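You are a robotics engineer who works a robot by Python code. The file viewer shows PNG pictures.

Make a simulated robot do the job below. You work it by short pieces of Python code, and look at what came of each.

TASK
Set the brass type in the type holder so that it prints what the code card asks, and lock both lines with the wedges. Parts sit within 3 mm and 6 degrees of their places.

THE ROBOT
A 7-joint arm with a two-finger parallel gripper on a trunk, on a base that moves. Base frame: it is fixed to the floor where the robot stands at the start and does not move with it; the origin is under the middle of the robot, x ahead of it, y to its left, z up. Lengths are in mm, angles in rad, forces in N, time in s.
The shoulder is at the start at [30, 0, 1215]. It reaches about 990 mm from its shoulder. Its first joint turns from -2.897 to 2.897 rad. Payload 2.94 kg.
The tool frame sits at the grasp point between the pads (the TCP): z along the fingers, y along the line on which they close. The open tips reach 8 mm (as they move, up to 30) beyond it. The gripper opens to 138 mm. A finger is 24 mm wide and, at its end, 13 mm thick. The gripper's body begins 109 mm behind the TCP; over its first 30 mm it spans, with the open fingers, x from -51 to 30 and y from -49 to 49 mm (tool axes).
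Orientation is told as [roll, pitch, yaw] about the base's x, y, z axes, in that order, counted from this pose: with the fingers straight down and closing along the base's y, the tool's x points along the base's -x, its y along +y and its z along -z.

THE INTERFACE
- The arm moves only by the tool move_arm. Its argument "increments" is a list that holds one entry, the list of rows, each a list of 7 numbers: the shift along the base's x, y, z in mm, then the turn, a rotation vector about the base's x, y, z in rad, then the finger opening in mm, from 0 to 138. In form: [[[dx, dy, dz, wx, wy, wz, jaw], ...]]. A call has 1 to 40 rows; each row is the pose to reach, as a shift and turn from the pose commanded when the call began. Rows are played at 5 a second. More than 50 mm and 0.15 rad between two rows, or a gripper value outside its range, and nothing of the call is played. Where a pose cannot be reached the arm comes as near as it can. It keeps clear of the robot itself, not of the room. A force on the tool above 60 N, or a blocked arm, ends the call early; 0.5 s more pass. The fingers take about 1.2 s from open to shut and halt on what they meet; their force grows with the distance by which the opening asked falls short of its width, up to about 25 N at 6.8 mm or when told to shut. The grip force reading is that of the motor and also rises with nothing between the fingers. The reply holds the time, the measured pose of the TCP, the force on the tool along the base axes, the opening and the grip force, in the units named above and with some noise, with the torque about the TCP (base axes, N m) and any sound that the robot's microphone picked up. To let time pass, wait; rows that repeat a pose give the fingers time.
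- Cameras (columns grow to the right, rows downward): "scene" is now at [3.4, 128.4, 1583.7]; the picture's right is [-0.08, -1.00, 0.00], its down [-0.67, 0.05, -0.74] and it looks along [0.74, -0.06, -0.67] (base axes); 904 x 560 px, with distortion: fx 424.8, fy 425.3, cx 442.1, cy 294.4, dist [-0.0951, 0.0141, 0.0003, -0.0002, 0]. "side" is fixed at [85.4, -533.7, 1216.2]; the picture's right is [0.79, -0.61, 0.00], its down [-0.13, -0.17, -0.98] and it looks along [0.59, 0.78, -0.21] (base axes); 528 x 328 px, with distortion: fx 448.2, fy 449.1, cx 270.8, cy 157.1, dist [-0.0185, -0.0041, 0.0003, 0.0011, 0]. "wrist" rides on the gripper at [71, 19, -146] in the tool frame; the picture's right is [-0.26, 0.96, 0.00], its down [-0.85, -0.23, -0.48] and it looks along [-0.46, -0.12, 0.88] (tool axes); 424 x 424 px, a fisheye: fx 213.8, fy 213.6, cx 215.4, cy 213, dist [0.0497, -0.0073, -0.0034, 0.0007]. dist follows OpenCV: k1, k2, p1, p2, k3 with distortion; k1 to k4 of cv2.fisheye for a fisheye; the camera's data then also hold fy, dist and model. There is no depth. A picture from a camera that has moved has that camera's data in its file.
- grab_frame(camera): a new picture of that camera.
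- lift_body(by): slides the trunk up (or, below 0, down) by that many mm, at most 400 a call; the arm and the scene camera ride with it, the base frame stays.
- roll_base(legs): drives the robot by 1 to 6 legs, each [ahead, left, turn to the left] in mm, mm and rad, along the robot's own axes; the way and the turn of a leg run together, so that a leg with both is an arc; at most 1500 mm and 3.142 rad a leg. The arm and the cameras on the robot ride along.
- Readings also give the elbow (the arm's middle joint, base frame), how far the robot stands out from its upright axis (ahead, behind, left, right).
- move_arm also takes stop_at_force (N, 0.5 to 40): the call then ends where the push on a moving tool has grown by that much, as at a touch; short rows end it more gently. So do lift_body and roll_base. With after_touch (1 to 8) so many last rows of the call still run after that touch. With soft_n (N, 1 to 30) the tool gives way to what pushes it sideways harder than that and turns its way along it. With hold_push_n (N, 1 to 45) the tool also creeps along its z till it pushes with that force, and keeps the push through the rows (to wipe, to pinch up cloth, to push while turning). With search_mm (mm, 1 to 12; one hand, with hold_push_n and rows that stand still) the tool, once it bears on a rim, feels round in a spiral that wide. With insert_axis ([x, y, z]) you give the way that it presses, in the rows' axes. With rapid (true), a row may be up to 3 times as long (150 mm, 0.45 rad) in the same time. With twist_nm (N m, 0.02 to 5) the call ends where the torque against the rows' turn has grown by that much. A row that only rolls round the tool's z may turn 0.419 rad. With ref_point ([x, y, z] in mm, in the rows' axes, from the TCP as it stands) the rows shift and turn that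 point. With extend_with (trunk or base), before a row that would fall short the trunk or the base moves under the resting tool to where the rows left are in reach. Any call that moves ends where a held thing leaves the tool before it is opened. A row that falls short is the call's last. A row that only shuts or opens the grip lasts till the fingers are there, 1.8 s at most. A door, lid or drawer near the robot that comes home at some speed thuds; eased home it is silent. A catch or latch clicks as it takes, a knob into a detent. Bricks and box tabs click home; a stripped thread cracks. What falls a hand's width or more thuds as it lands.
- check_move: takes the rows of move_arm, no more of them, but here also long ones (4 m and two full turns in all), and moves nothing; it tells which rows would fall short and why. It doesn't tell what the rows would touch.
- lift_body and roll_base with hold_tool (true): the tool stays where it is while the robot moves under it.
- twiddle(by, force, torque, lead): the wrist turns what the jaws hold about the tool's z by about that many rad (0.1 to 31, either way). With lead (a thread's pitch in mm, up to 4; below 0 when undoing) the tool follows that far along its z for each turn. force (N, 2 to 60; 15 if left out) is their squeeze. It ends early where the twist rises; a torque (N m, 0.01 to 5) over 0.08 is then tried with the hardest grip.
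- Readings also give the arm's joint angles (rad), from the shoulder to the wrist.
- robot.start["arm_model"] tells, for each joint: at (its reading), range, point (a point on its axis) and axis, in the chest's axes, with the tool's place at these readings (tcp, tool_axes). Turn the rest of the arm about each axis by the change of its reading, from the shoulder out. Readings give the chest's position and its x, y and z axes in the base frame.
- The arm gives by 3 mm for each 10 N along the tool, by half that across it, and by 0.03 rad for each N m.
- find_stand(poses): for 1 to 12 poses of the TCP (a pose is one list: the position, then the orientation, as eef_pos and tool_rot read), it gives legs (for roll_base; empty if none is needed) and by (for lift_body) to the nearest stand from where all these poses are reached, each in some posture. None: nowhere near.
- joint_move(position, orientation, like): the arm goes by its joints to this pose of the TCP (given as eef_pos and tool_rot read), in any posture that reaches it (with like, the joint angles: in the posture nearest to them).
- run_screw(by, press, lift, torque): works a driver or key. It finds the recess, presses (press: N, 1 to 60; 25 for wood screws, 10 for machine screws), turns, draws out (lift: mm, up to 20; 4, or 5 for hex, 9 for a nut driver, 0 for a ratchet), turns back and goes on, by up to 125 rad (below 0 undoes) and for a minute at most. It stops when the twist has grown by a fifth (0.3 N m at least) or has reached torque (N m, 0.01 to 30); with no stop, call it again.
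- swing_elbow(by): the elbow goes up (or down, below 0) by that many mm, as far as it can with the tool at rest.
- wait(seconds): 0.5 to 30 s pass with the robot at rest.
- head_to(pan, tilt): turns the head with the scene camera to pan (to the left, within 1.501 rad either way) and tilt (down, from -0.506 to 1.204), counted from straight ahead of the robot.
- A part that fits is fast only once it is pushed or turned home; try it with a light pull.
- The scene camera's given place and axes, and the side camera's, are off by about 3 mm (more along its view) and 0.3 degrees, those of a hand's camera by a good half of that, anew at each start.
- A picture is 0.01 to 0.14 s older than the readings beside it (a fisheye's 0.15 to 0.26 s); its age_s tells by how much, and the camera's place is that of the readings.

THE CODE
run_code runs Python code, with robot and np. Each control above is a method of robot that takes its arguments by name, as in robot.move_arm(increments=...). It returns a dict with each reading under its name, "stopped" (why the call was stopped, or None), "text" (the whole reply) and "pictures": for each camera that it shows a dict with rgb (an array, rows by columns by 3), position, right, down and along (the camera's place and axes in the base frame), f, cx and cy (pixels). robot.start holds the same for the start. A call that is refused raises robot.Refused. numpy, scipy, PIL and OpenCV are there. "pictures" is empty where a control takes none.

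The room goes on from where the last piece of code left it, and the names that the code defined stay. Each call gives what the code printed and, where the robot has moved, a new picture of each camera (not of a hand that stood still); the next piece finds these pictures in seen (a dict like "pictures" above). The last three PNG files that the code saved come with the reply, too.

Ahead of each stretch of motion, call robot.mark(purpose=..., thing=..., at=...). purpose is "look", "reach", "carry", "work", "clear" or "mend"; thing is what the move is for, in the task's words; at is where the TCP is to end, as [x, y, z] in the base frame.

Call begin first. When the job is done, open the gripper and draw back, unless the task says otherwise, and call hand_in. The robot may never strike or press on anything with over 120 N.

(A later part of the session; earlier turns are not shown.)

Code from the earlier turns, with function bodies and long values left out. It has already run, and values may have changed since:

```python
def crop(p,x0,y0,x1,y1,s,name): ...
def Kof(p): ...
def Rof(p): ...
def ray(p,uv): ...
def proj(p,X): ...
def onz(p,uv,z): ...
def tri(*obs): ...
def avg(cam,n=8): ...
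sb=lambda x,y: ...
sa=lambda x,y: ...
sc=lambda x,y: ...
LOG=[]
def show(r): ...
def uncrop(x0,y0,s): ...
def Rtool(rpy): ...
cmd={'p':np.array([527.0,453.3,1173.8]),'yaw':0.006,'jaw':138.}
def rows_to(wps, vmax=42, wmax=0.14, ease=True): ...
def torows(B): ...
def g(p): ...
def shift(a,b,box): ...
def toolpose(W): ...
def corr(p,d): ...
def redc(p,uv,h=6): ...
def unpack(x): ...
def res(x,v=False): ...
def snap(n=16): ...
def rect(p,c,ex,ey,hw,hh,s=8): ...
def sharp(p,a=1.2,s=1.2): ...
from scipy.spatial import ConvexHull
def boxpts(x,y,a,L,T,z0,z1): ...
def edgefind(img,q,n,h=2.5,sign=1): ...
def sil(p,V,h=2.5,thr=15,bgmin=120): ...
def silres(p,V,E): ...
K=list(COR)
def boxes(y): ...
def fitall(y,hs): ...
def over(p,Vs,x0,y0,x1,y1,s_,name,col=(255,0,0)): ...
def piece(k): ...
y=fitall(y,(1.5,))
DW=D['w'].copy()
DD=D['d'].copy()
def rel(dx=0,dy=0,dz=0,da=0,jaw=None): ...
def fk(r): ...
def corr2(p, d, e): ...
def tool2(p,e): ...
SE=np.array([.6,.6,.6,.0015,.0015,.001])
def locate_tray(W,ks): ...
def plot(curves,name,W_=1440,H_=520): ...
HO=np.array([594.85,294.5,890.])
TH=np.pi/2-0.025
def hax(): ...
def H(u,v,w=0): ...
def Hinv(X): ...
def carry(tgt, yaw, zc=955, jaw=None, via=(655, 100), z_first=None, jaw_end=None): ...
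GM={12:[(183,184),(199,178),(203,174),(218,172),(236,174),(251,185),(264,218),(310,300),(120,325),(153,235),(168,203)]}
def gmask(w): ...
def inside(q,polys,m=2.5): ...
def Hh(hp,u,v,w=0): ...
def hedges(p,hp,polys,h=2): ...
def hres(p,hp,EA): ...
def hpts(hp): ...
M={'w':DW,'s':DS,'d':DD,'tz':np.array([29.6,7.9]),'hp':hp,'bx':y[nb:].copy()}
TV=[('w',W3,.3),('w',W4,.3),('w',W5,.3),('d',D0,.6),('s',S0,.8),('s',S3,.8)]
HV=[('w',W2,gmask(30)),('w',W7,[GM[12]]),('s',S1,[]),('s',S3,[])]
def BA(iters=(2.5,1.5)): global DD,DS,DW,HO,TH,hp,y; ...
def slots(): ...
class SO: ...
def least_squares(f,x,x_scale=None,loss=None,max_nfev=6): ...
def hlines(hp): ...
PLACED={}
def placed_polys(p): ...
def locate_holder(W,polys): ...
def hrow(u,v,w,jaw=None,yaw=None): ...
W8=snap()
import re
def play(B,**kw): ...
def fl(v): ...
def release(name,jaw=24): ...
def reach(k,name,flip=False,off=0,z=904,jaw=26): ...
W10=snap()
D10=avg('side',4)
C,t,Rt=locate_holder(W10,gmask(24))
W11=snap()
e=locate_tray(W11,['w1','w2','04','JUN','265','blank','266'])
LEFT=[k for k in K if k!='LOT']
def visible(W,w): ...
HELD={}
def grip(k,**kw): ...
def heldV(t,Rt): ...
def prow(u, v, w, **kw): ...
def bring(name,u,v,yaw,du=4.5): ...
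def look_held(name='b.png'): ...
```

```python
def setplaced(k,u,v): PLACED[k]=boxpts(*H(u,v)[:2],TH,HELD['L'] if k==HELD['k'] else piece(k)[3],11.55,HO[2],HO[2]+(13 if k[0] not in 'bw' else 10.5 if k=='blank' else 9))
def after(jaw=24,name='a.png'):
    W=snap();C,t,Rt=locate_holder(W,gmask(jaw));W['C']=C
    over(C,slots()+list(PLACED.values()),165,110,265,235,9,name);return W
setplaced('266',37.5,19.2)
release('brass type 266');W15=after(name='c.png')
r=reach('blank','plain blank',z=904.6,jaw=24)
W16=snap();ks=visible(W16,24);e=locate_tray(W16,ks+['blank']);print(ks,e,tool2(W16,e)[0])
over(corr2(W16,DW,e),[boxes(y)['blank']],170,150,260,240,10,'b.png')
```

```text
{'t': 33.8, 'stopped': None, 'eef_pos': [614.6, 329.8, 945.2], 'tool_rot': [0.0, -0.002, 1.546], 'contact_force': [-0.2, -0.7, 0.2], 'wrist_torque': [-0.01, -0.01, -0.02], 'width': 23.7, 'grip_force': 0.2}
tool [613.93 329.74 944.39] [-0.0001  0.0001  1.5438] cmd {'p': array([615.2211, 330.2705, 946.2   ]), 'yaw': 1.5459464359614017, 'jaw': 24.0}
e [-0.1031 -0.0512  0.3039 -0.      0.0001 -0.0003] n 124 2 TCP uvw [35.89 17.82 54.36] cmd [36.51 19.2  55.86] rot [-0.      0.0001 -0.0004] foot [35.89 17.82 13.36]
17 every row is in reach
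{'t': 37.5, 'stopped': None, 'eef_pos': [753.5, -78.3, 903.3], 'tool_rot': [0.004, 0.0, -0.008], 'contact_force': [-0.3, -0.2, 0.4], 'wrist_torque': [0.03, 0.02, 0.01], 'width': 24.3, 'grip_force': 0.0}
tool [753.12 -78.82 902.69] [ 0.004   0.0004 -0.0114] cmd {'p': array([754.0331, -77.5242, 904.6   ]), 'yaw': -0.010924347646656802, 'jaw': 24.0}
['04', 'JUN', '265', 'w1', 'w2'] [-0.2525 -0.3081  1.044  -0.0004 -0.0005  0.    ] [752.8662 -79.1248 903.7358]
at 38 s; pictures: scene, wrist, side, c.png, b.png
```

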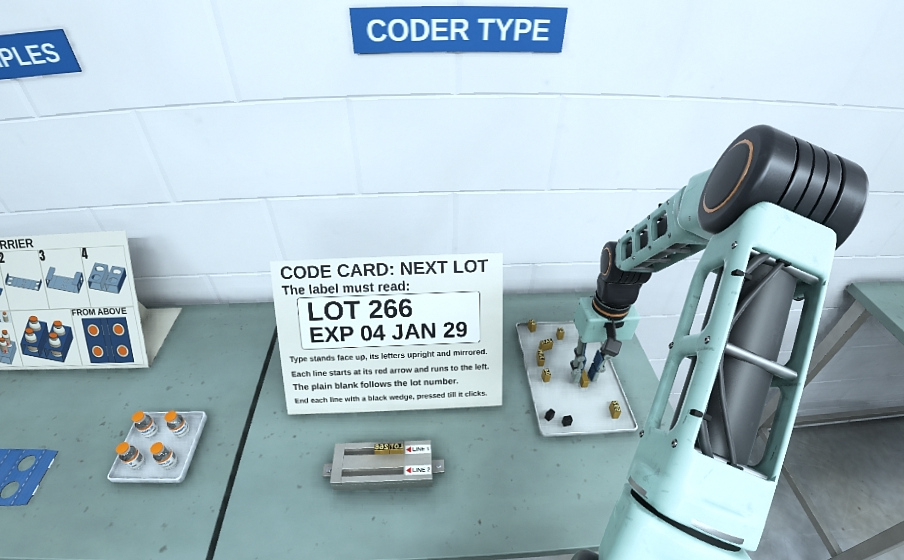

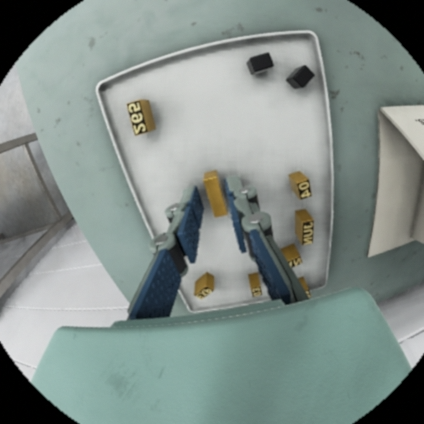

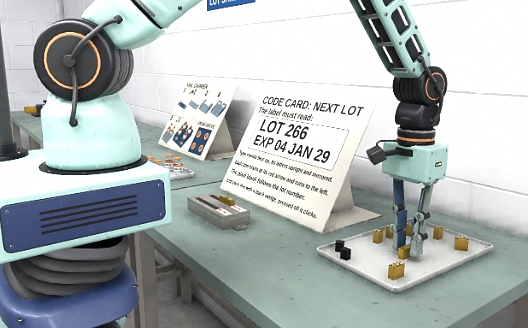

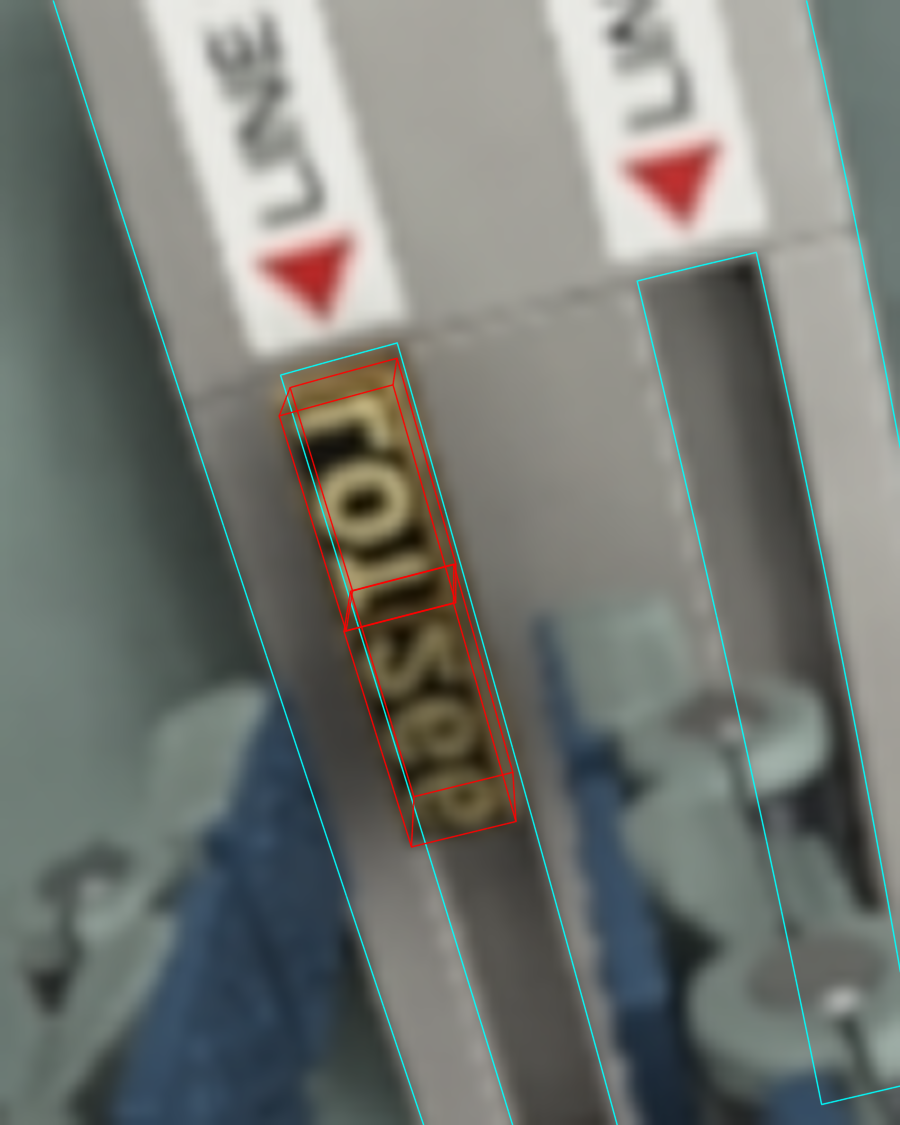

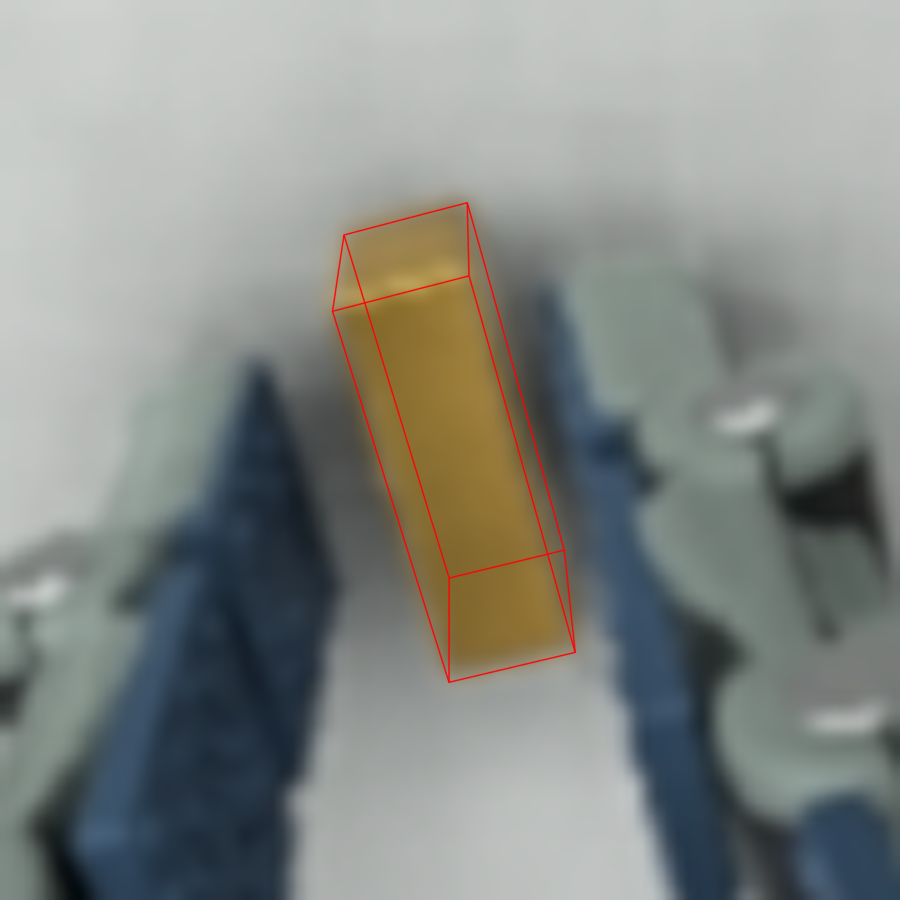

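```python
def addview(W,ks): W['skip']=[k for k in K if k not in ks];TV.append(('w',W,.3));BA((1.5,));print({k:piece(k).round(2).tolist() for k in LEFT},tool2(W,M[id(W)])[0])
M[id(W16)]=e;addview(W16,ks+['blank'])
W17=grip('blank',dy=.6,dz=-.5)
assert 10<LOG[-1]['width']<13.5
W18=bring('plain blank',50.1+.7+18.05,19.1,TH+.002)
```

```text
301 2797 w [ 1.8021 -1.7295  1.7025  0.0008 -0.0002  0.0011] tz [29.6386  7.8855] 
hp [595.0655 294.2938 890.3464   1.544   19.0065   6.2927 103.8515  35.9873 -47.5945 121.9327  -9.4269   8.2045  -2.5   ] 
bx [862.1587 885.1531 882.1332 881.1607  11.559   10.8119]
{'04': [764.91, -1.23, 0.09, 16.6], 'JUN': [811.51, -0.91, -0.07, 27.34], 'JAN': [846.88, -22.11, 1.78, 26.93], '29': [906.2, -5.12, -2.93, 16.0], '03': [877.32, -63.21, 3.13, 15.76], 'EXP': [862.79, -121.69, 2.18, 23.02], '265': [671.39, -115.64, 3.05, 25.68], 'blank': [753.95, -77.33, -0.01, 36.43], 'w1': [673.31, 14.52, 2.2, 14.83], 'w2': [657.21, -15.25, 1.68, 14.77]} [752.9824 -79.0372 903.501 ]
{'t': 38.5, 'stopped': None, 'eef_pos': [753.5, -78.2, 903.3], 'tool_rot': [0.004, 0.0, -0.008], 'contact_force': [0.3, -0.4, -0.1], 'wrist_torque': [0.0, -0.02, 0.0], 'width': 12.0, 'grip_force': 25.1}
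tool [753.11 -78.7  902.69] [ 0.0041  0.0005 -0.0111] cmd {'p': array([754.0331, -76.9242, 904.1   ]), 'yaw': -0.010924347646656802, 'jaw': 0.0}
['04', 'JUN', '265', 'w1', 'w2'] [-0.4673  0.2214 -0.2326  0.      0.0007  0.0004] [752.64 -78.48 902.45] foot in tool [-1.35  0.99 40.3 ]
18 every row is in reach
{'t': 42.7, 'stopped': None, 'eef_pos': [615.6, 361.9, 932.2], 'tool_rot': [-0.002, -0.003, 1.547], 'contact_force': [0.4, -0.1, -0.7], 'wrist_torque': [0.02, 0.03, 0.02], 'width': 12.0, 'grip_force': 25.2}
tool [615.61 361.36 930.86] [-0.0027 -0.0029  1.5482] cmd {'p': array([615.9971, 362.261 , 932.843 ]), 'yaw': 1.5459557617485766, 'jaw': 0.0}
e [-0.1046  0.0629  0.9621 -0.0013  0.0007 -0.0011] n 140 2 TCP uvw [67.66 18.63 41.48] cmd [68.5 19.1 42.5] rot [-0.002  -0.0016  0.0032] foot [67.72 18.71  0.48]
piece foot [69.07 18.7   1.18]
at 43 s; pictures: scene, wrist, side, a.png, b.png
```

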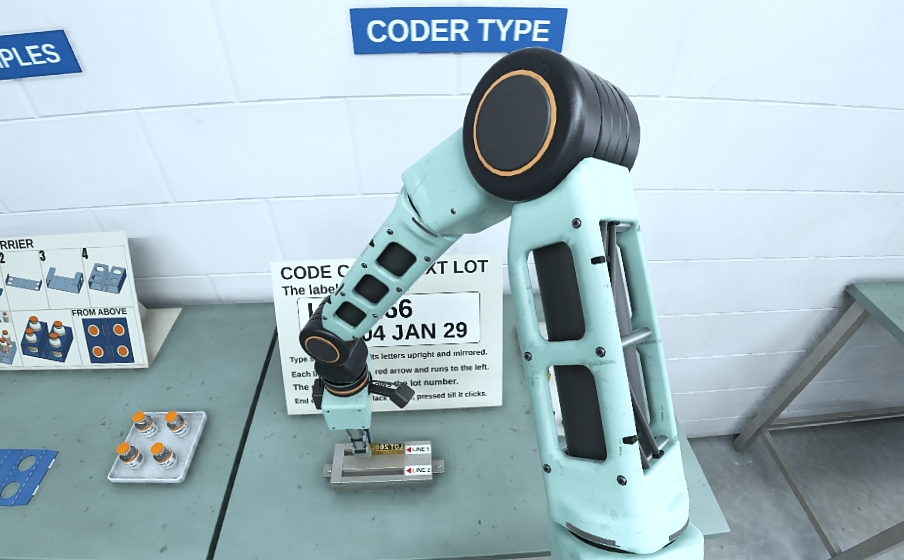

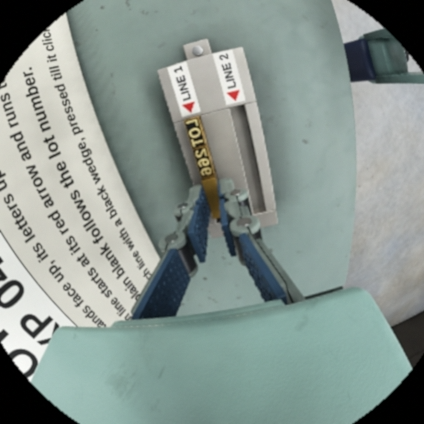

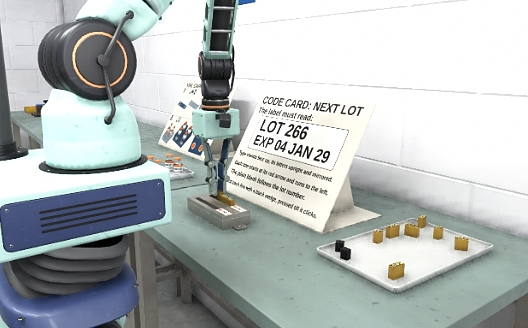

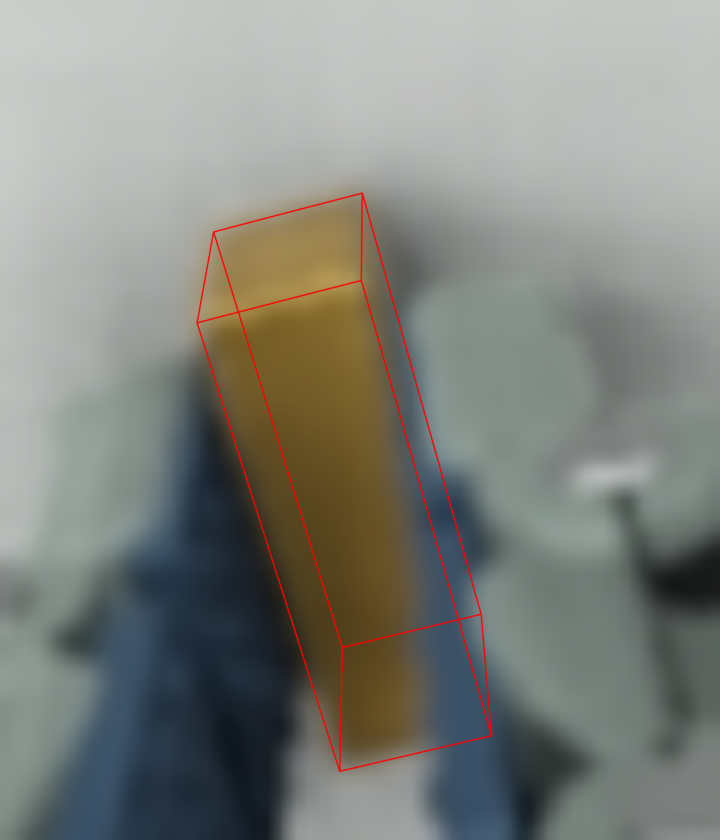

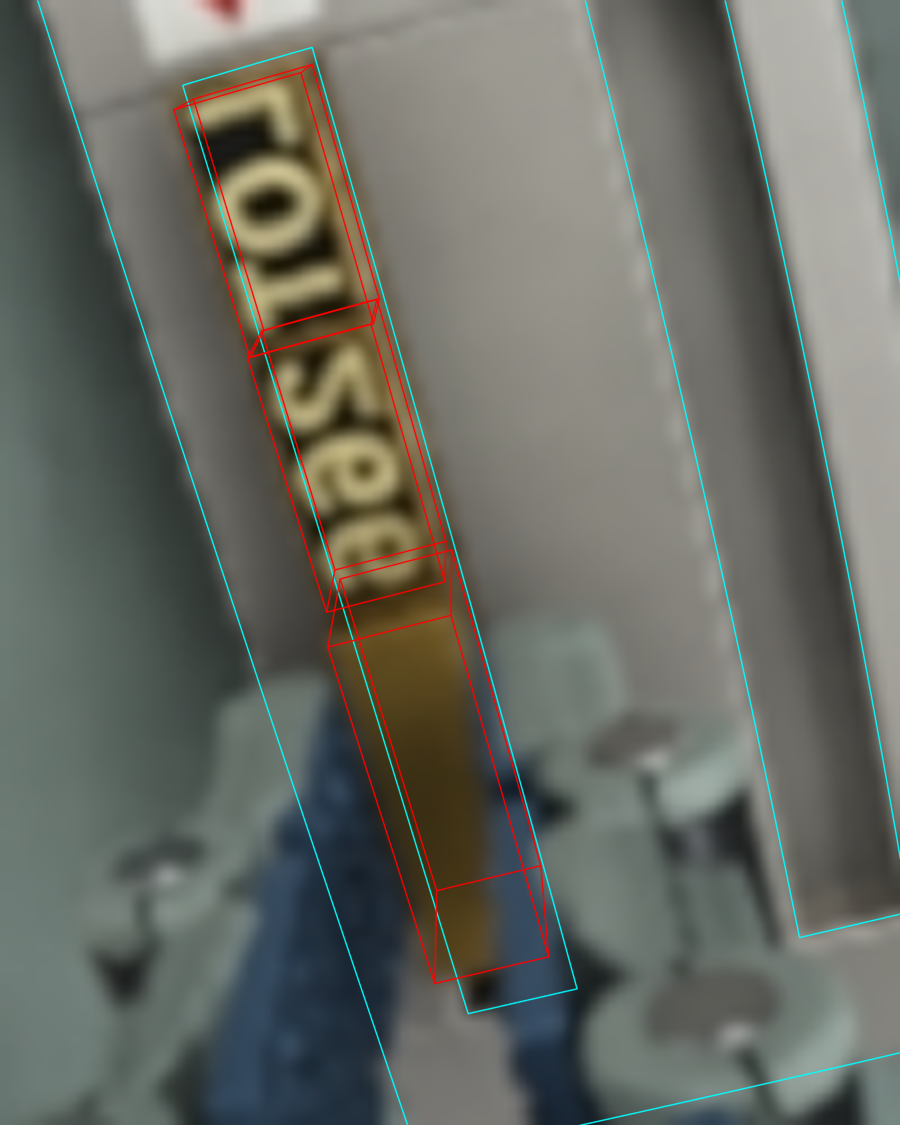

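```python
def insert(u0,u1,v0,v1=None,w0=1.2):
    v1=v0 if v1 is None else v1
    ws=[w0,0,-1.5,-4,-6.5,-8.3,-9.5,-10.6,-11.7,-12.8,-13.8]; fs=[0,0,0,.15,.5,.85,1,1,1,1,1]
    play([prow(u0+(u1-u0)*f,v0+(v1-v0)*f,w) for w,f in zip(ws,fs)],stop_at_force=3); return look_held()
W19=insert(70.0,69.0,19.35,19.2)
```

```text
{'t': 45.0, 'stopped': "stopped in row 9: the force on the tool changed by as much as was asked; the commanded pose now lies on the row's line, as far along as the tool got", 'eef_pos': [616.3, 361.4, 921.3], 'tool_rot': [-0.002, -0.002, 1.547], 'contact_force': [1.6, 0.0, 0.3], 'wrist_torque': [-0.02, -0.07, -0.02], 'width': 12.0, 'grip_force': 24.7}
tool [615.43 361.24 920.66] [-0.0023 -0.0016  1.5471] cmd {'p': array([616.0742, 361.4086, 921.3   ]), 'yaw': 1.5459557617485766, 'jaw': 0.0}
e [ 0.2424 -0.5931  0.7536 -0.0011  0.0003 -0.0005] n 137 2 TCP uvw [66.88 18.82 31.06] cmd [67.65 19.2  30.95] rot [-0.002  -0.0005  0.0027] foot [66.9  18.9  -9.94]
piece foot [68.25 18.9  -9.23]
at 45 s; pictures: scene, wrist, side, b.png
```

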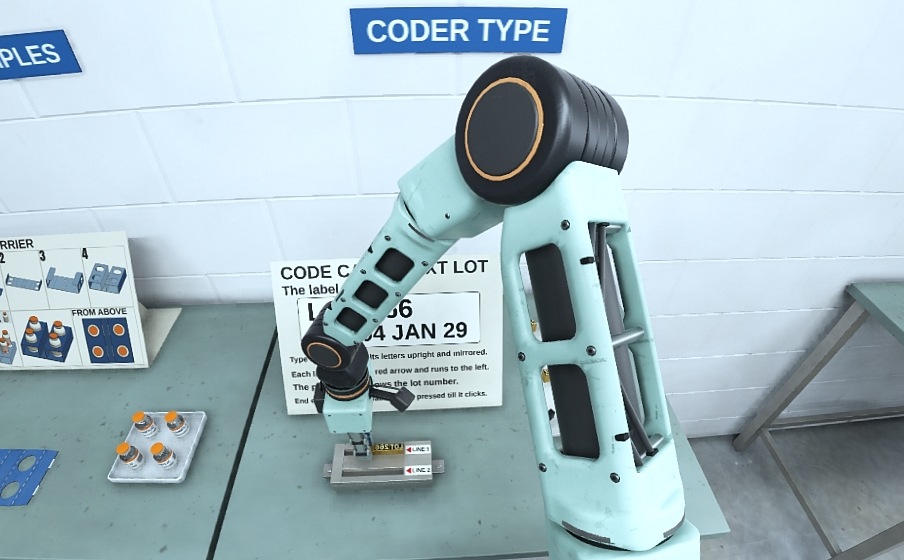

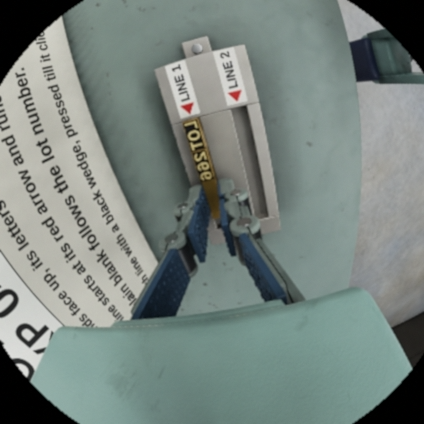

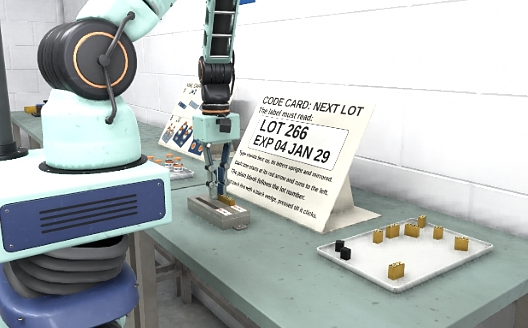

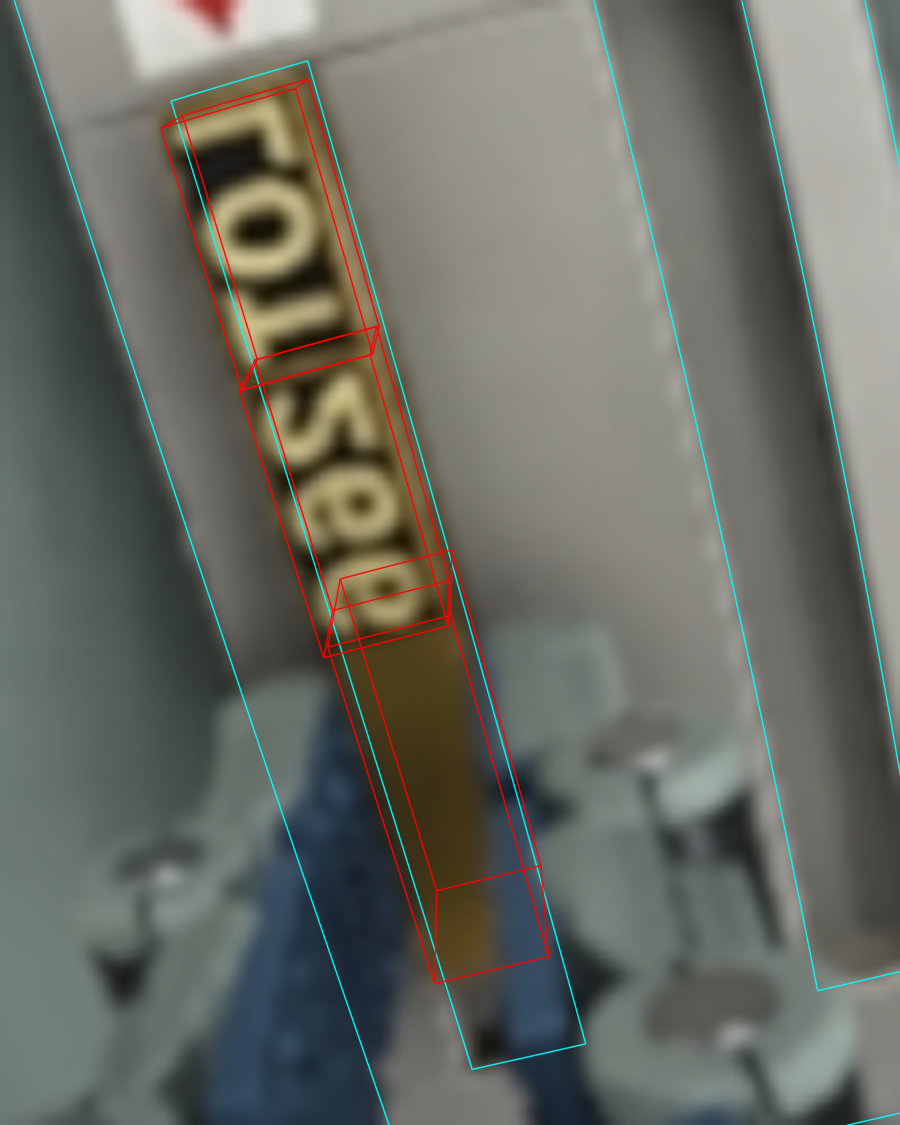

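```python
setplaced('blank',68.25,19)
release('plain blank');W20=after(name='c.png')
r=reach('EXP','brass type EXP',z=904.8,jaw=24)
def pregrip(k,name='b.png'):
    W=snap();ks=visible(W,24);ks=ks+[k]*(k not in ks);e=locate_tray(W,ks);print(ks,e);M[id(W)]=e;addview(W,ks)
    t,Rt=tool2(W,M[id(W)]);print('foot in tool',(Rt.T@(np.r_[piece(k)[:2],M['bx'][0]]-t)).round(2))
    over(sharp(corr2(W,DW,M[id(W)]),.7),[boxes(y)[k]],170,150,260,240,9,name);return W
W21=pregrip('EXP')
```

```text
{'t': 46.5, 'stopped': None, 'eef_pos': [615.6, 361.9, 942.9], 'tool_rot': [-0.002, -0.002, 1.547], 'contact_force': [0.7, 0.1, 0.0], 'wrist_torque': [-0.02, 0.01, 0.0], 'width': 24.4, 'grip_force': 0.1}
tool [615.32 360.81 942.41] [-0.001   0.0001  1.5472] cmd {'p': array([616.0742, 361.4086, 943.3   ]), 'yaw': 1.5459557617485766, 'jaw': 24.0}
e [ 0.3069 -0.4656  0.5861  0.0002 -0.0001 -0.0021] n 139 2 TCP uvw [66.58 18.78 52.65] cmd [67.65 19.2  52.95] rot [-0.001  -0.0001  0.0011] foot [66.58 18.82 11.65]
20 every row is in reach
{'t': 50.7, 'stopped': None, 'eef_pos': [862.9, -123.5, 905.6], 'tool_rot': [0.001, -0.001, 2.18], 'contact_force': [0.3, -0.4, 0.2], 'wrist_torque': [0.02, -0.03, 0.0], 'width': 24.4, 'grip_force': 0.0}
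tool [ 863.5  -122.92  903.96] [0.001  0.0003 2.1798] cmd {'p': array([ 862.7862, -121.6894,  904.8   ]), 'yaw': 2.176738957586097, 'jaw': 24.0}
['265', 'EXP'] [-0.85   -0.3256  0.3277 -0.0001  0.0003 -0.0001]
305 2839 w [ 1.8196 -1.7159  1.6621  0.0007 -0.0003  0.0013] tz [29.6386  7.8875] 
hp [595.0744 294.3387 890.3341   1.5442  19.0106   6.2939 103.8706  35.9947 -47.6033 121.9561  -9.4278   8.2063  -2.5   ] 
bx [862.048  885.1039 882.1477 881.0703  11.5327  10.8153]
{'04': [765.11, -1.17, 0.09, 16.6], 'JUN': [811.71, -0.83, -0.07, 27.32], 'JAN': [847.11, -22.03, 1.78, 26.93], '29': [906.48, -5.01, -2.93, 16.03], '03': [877.57, -63.12, 3.13, 15.76], 'EXP': [863.06, -121.64, 2.18, 23.04], '265': [671.59, -115.63, 3.05, 25.71], 'w1': [673.47, 14.58, 2.2, 14.84], 'w2': [657.38, -15.2, 1.68, 14.77]} [ 862.9292 -123.1718  904.2029]
foot in tool [-1.19 -1.03 42.15]
at 51 s; pictures: scene, wrist, side, c.png, b.png
```

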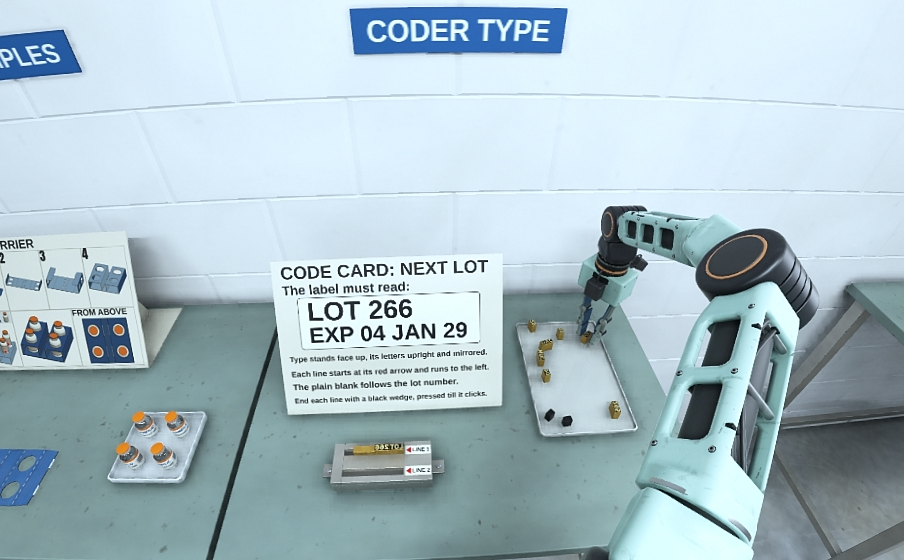

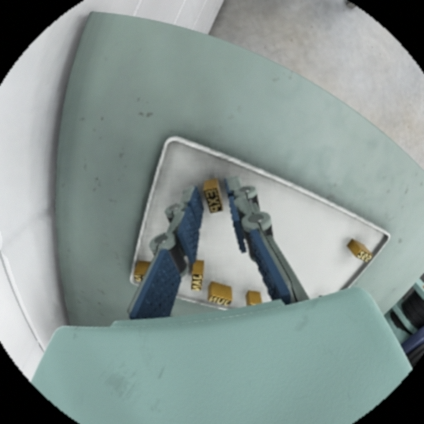

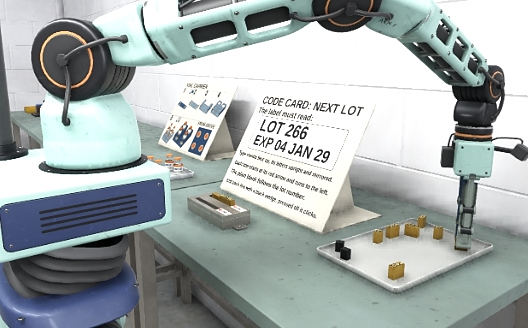

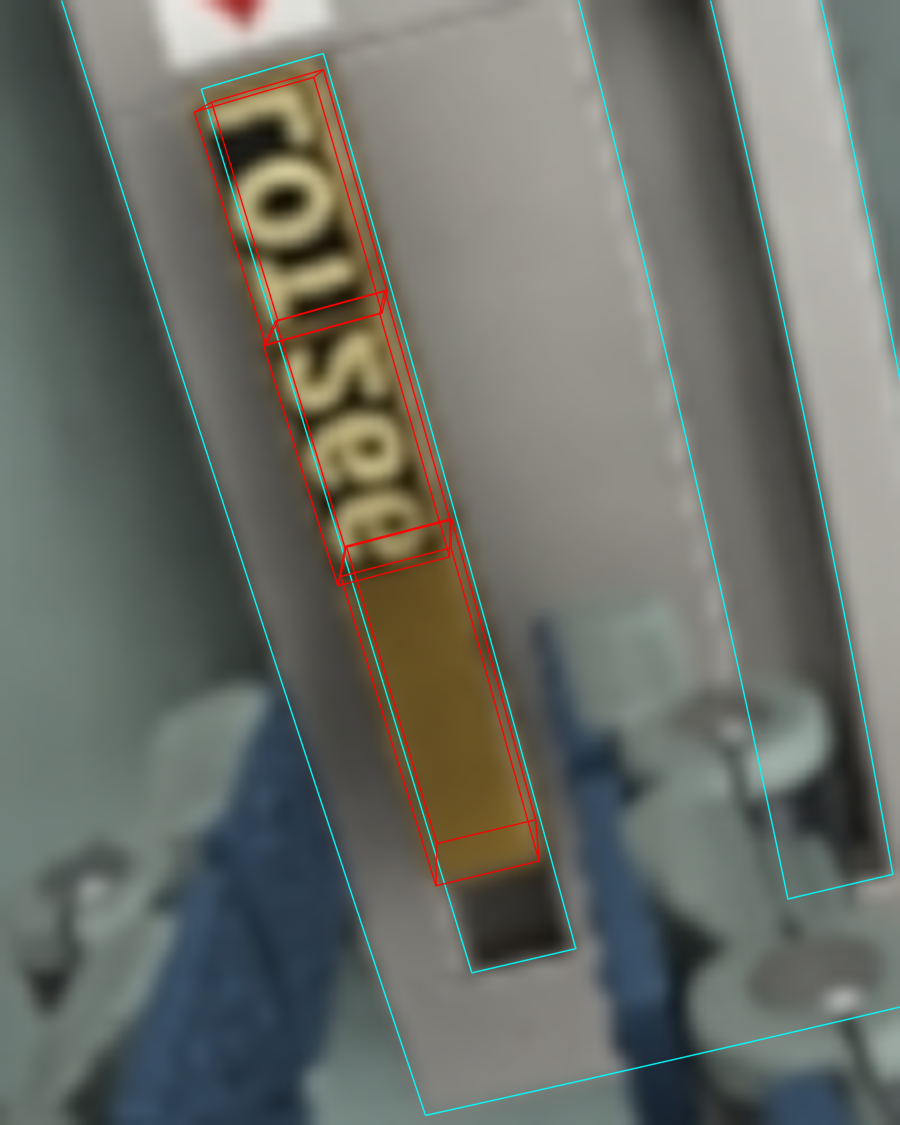

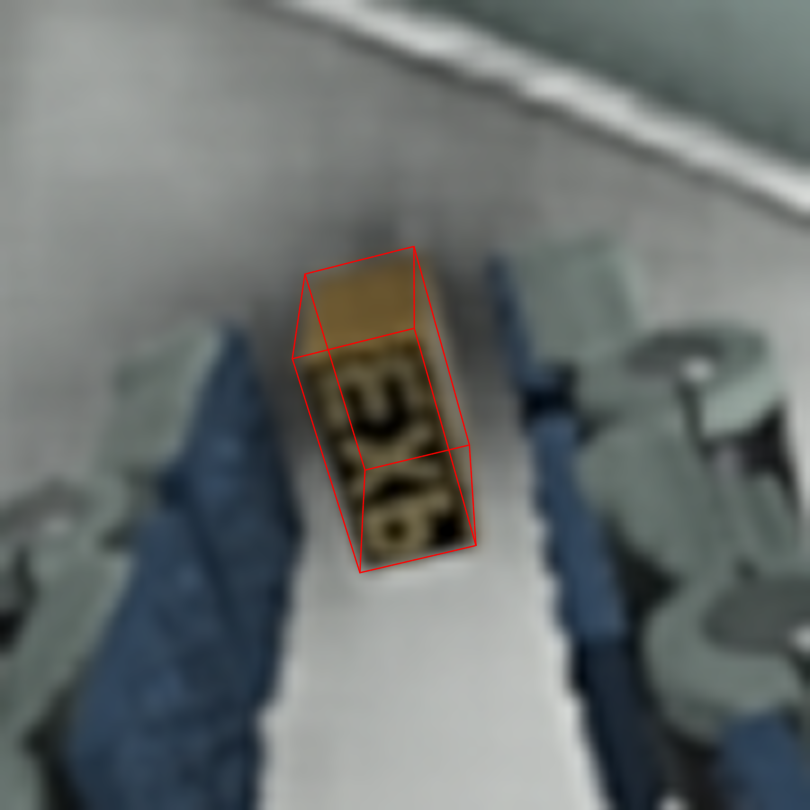

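```python
def grip(k,W0_):
    play([rel(jaw=0)]); LEFT.remove(k)
    t,Rt=tool2(W0_,M[id(W0_)]);c=Rt.T@(np.r_[piece(k)[:2],M['bx'][0]]-t)
    HELD.update(k=k,c=c,L=piece(k)[3],h=M['bx'][3 if k[0]=='w' else 2 if k=='blank' else 1]-M['bx'][0],T=M['bx'][5 if k[0]=='w' else 4])
    W=snap();over(corr(W,DW),[heldV(*toolpose(W))],185,155,245,225,12,'a.png'); assert 9<LOG[-1]['width']<13.5; return W
CARD=np.array([[708+147*f,yy,860+264*f] for f in np.linspace(0,1,30) for yy in np.linspace(95,545,40)])
GB=[((-18,-36,-109),(18,36,43)),((-55,-52,-200),(32,52,-109)),((30,-5,-185),(100,50,-130)),((-55,-55,-330),(55,55,-200))]
def clearance(B):
    d=1e9
    for b in B:
        q=(CARD-b[:3])@Rtool([0,0,b[3]])
        for lo,hi in GB: d=min(d,np.linalg.norm(q-np.clip(q,lo,hi),axis=1).min())
    return d
def carry(tgt,yaw,zc=955,jaw=None,jaw_end=None):
    # rise, one curved sweep round the card while turning, come down on the target
    p=cmd['p'];a0=cmd['yaw'];j=cmd['jaw'] if jaw is None else jaw; je=j if jaw_end is None else jaw_end
    tr=p if p[1]<tgt[1] else tgt
    for bend in (0,.25,.5,.75,1,1.25):
        c=(p[:2]+tgt[:2])/2*(1-bend)+bend*np.array([620,tr[1]-10]); f=np.linspace(0,1,60)[:,None]
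        Q=(1-f)**2*p[:2]+2*f*(1-f)*c+f**2*tgt[:2]; s_=np.r_[0,np.cumsum(np.linalg.norm(np.diff(Q,axis=0),axis=1))]
        mid=[(*q,zc,a0+(yaw-a0)*si/s_[-1],je) for q,si in zip(Q,s_) if 18<si<s_[-1]-18]
        B=rows_to([(*p[:2],max(p[2]+2,zc-15),a0,j)]+mid+[(*tgt[:2],min(zc,tgt[2]+8),yaw,je),(*tgt,yaw,je)])
        if clearance(B)>min(45,clearance(B[[0,-1]])-4): break
    print('bend',bend,'clearance',round(clearance(B))); assert clearance(B)>22
    return B
W22=grip('EXP',W21)
W23=bring('brass type EXP',13.0,-18.8,TH+.002)
```

```text
{'t': 51.4, 'stopped': None, 'eef_pos': [862.8, -123.5, 905.4], 'tool_rot': [0.003, -0.001, 2.18], 'contact_force': [1.1, 0.7, 0.4], 'wrist_torque': [-0.03, 0.03, -0.03], 'width': 11.8, 'grip_force': 25.1}
EXTRA ['mean force: [0.06, 0.0, 0.0]']
tool [ 863.35 -122.93  903.86] [0.0013 0.0002 2.1799] cmd {'p': array([ 862.7862, -121.6894,  904.8   ]), 'yaw': 2.176738957586097, 'jaw': 0.0}
bend 0.75 clearance 50
20 every row is in reach
{'t': 55.6, 'stopped': None, 'eef_pos': [576.3, 308.0, 935.1], 'tool_rot': [0.003, 0.002, 1.545], 'contact_force': [-0.5, 0.0, -0.5], 'wrist_torque': [-0.01, -0.01, -0.04], 'width': 11.8, 'grip_force': 24.8}
tool [576.64 308.07 934.82] [0.003  0.0018 1.5471] cmd {'p': array([576.6215, 307.6418, 934.6874]), 'yaw': 1.5462084184496305, 'jaw': 0.0}
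e [-0.0361 -1.4551  0.7276 -0.     -0.0004 -0.0003] n 72 2 TCP uvw [ 11.78 -18.79  45.21] cmd [ 12.81 -18.8   44.35] rot [0.0026 0.0018 0.0026] foot [ 11.71 -18.89   4.21]
piece foot [ 12.9  -18.9    3.05]
at 56 s; pictures: scene, wrist, side, a.png, b.png
```

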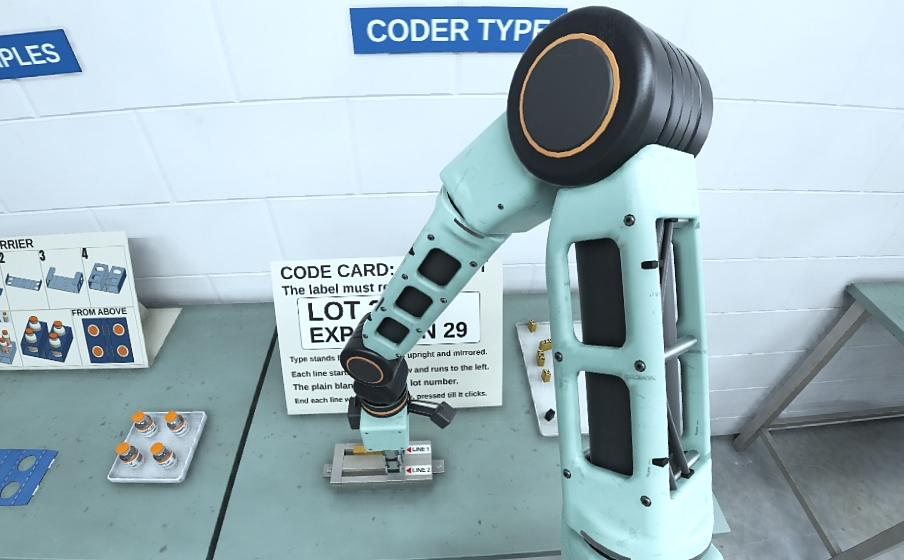

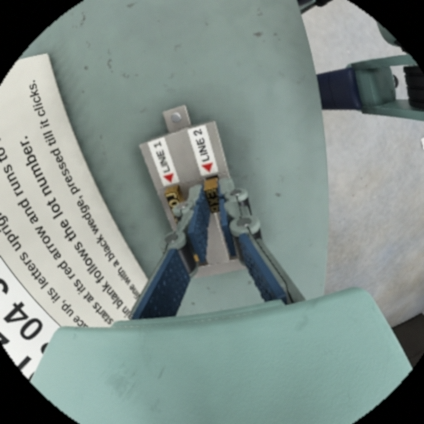

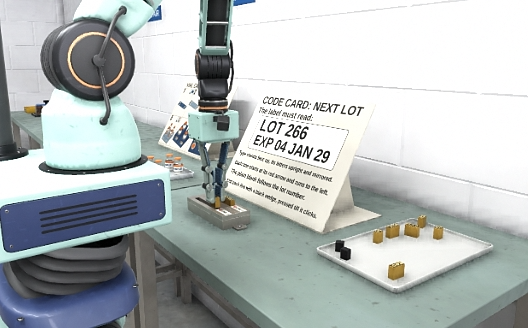

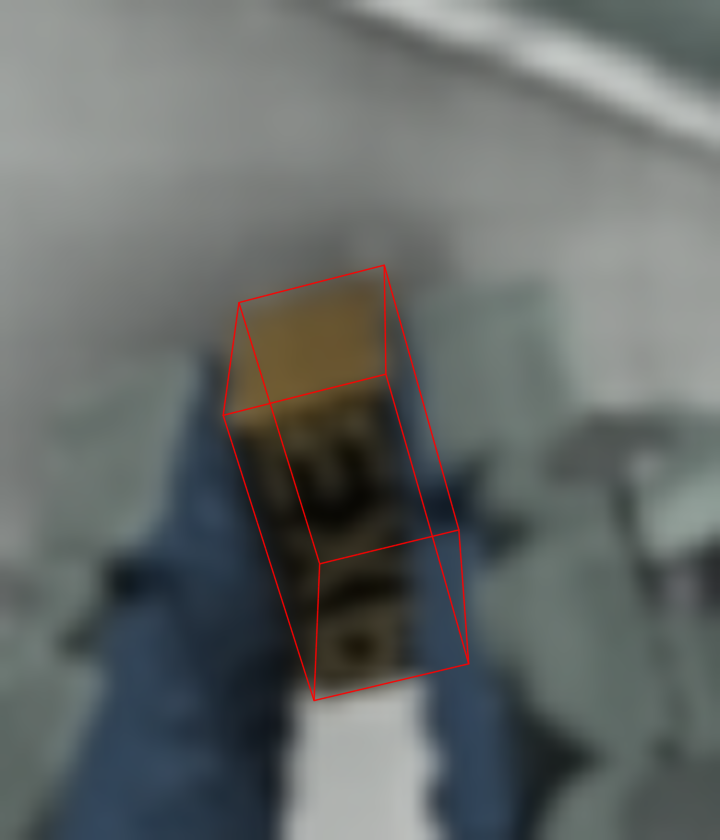

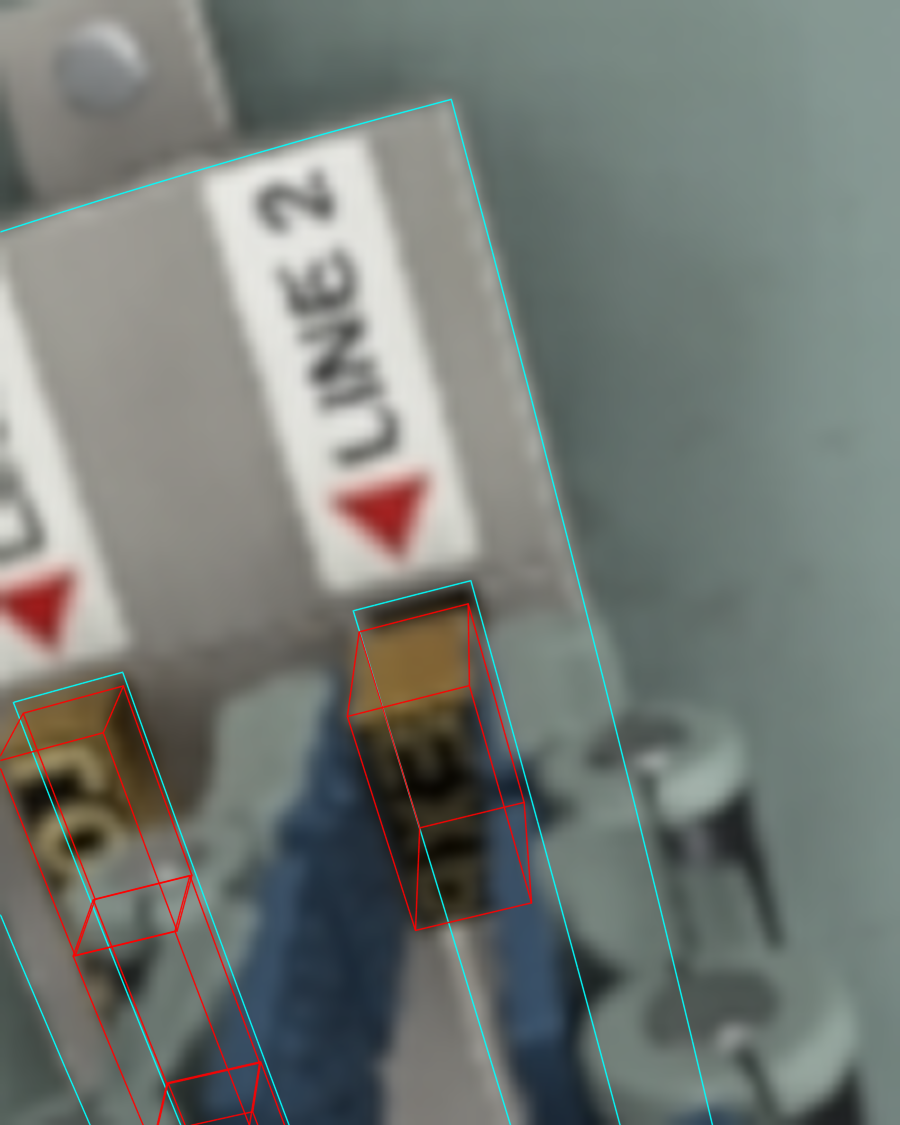

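```python
W24=insert(14.0,13.4,-18.8,-18.8)
```

```text
{'t': 58.3, 'stopped': "stopped in row 11: the force on the tool changed by as much as was asked; the commanded pose now lies on the row's line, as far along as the tool got", 'eef_pos': [576.8, 307.1, 923.1], 'tool_rot': [0.003, 0.002, 1.545], 'contact_force': [1.5, -0.4, 0.8], 'wrist_torque': [-0.02, 0.02, -0.01], 'width': 11.8, 'grip_force': 25.2}
tool [575.98 306.89 922.69] [0.0028 0.0008 1.5457] cmd {'p': array([576.6056, 307.042 , 923.1   ]), 'yaw': 1.5462084184496305, 'jaw': 0.0}
e [ 0.3195  0.0374 -0.5207  0.0001 -0.0002  0.0003] n 69 1 TCP uvw [ 12.08 -19.11  31.84] cmd [ 12.21 -18.8   32.77] rot [0.0025 0.0007 0.0018] foot [ 12.06 -19.21  -9.16]
piece foot [ 13.25 -19.21 -10.32]
at 58 s; pictures: scene, wrist, side, b.png
```

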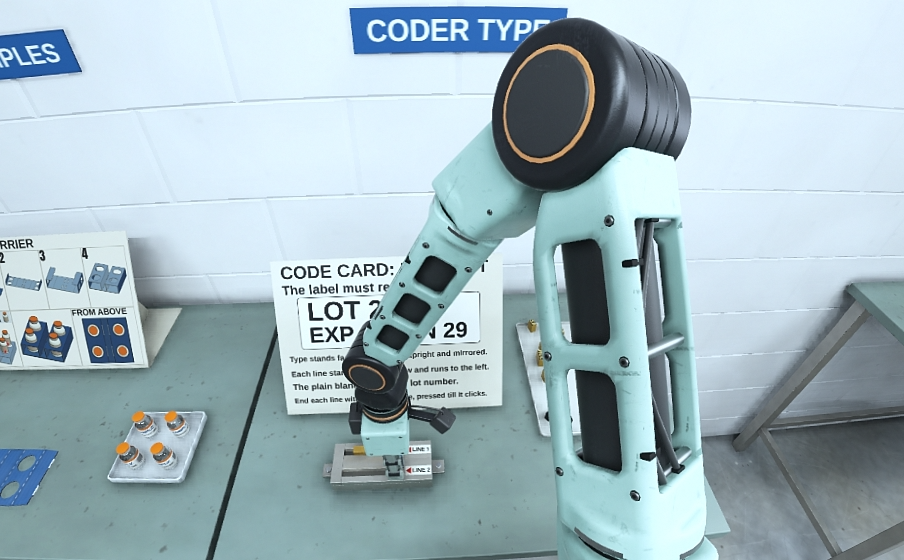

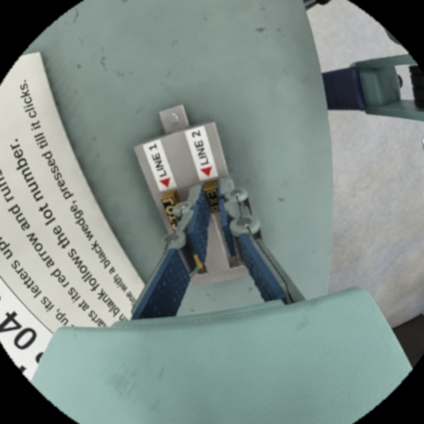

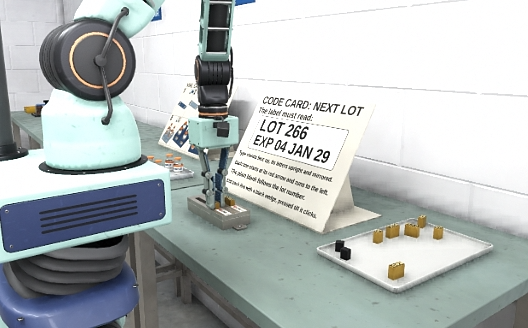

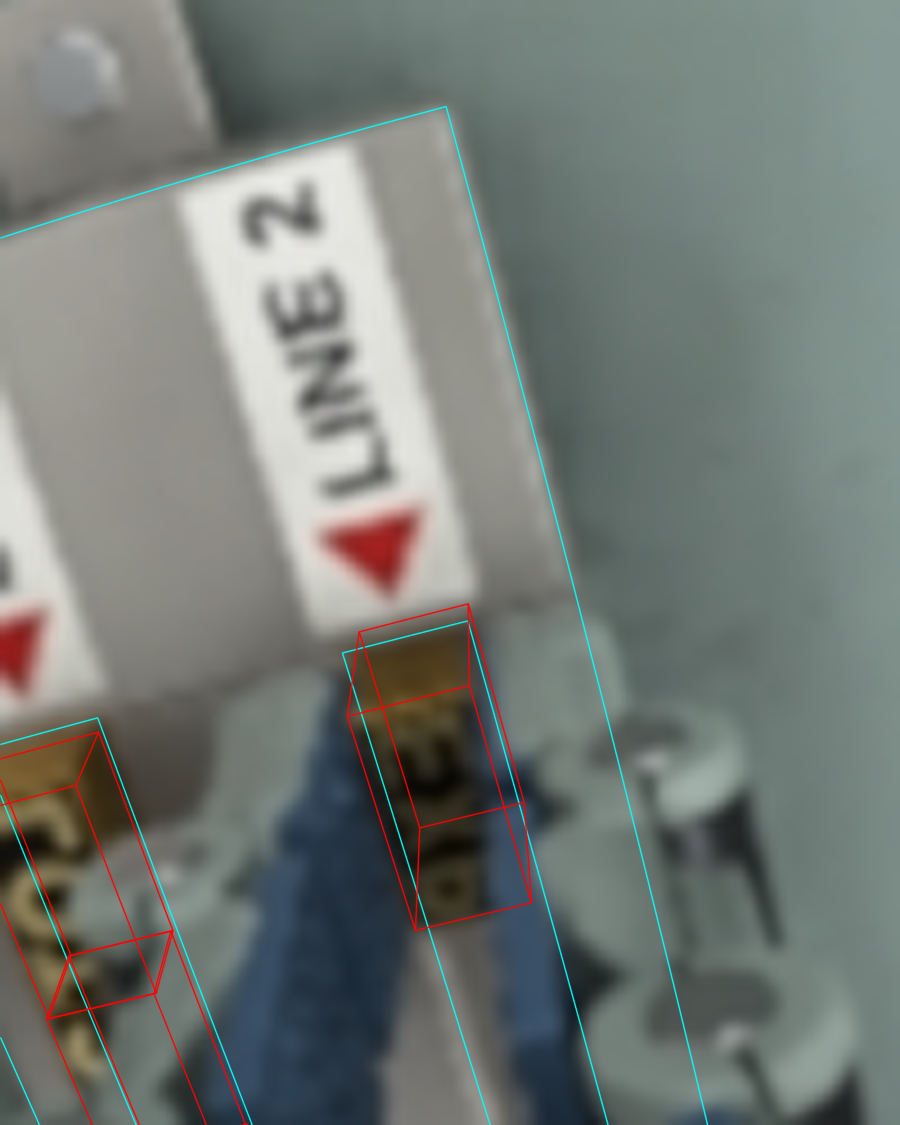

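```python
setplaced('EXP',13.25,-19.1)
release('brass type EXP',22);W25=after(22,name='c.png')
r=reach('04','brass type 04',off=5.3,z=904.6,jaw=22)
W26=pregrip('04')
```

```text
{'t': 59.5, 'stopped': None, 'eef_pos': [575.9, 307.4, 946.5], 'tool_rot': [0.001, 0.002, 1.545], 'contact_force': [-0.1, 0.6, -0.6], 'wrist_torque': [-0.01, -0.02, 0.02], 'width': 22.0, 'grip_force': 0.1}
tool [576.4  307.51 946.09] [0.0013 0.0013 1.5455] cmd {'p': array([576.6056, 307.042 , 945.1   ]), 'yaw': 1.5462084184496305, 'jaw': 22.0}
e [ 0.1389 -0.408  -1.6445  0.0008 -0.0001 -0.0024] n 93 2 TCP uvw [ 12.27 -18.86  54.11] cmd [ 12.21 -18.8   54.77] rot [ 0.0012  0.0005 -0.0011] foot [ 12.25 -18.91  13.11]
bend 1 clearance 38
16 every row is in reach
{'t': 63.0, 'stopped': None, 'eef_pos': [770.8, -0.3, 904.4], 'tool_rot': [-0.001, -0.001, 0.093], 'contact_force': [0.2, 0.0, 0.5], 'wrist_torque': [-0.03, 0.01, 0.03], 'width': 22.0, 'grip_force': 0.1}
tool [771.54   0.1  903.86] [-0.0019 -0.0018  0.0908] cmd {'p': array([770.3849,  -0.6672, 904.6   ]), 'yaw': 0.09413564389735177, 'jaw': 22.0}
['04', '265', 'w1', 'w2'] [-0.4096 -1.0988  0.109   0.0003 -0.0002 -0.0007]
321 2948 w [ 1.7782 -1.7231  1.649   0.0007 -0.0004  0.0012] tz [29.6407  7.8839] 
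hp [595.0771 294.3786 890.3513   1.5442  19.01     6.2936 103.8671  35.9936 -47.6022 121.9519  -9.4279   8.206   -2.5   ] 
bx [861.9994 885.0618 882.1074 881.0615  11.5355  10.8001]
{'04': [765.18, -1.05, 0.09, 16.61], 'JUN': [811.8, -0.71, -0.07, 27.33], 'JAN': [847.21, -21.92, 1.78, 26.94], '29': [906.6, -4.87, -2.93, 16.04], '03': [877.69, -63.01, 3.13, 15.76], '265': [671.66, -115.55, 3.05, 25.78], 'w1': [673.52, 14.7, 2.2, 14.83], 'w2': [657.48, -15.14, 1.68, 14.75]} [771.2186  -0.8704 903.9461]
foot in tool [ 6.1   0.43 41.93]
at 63 s; pictures: scene, wrist, side, c.png, b.png
```

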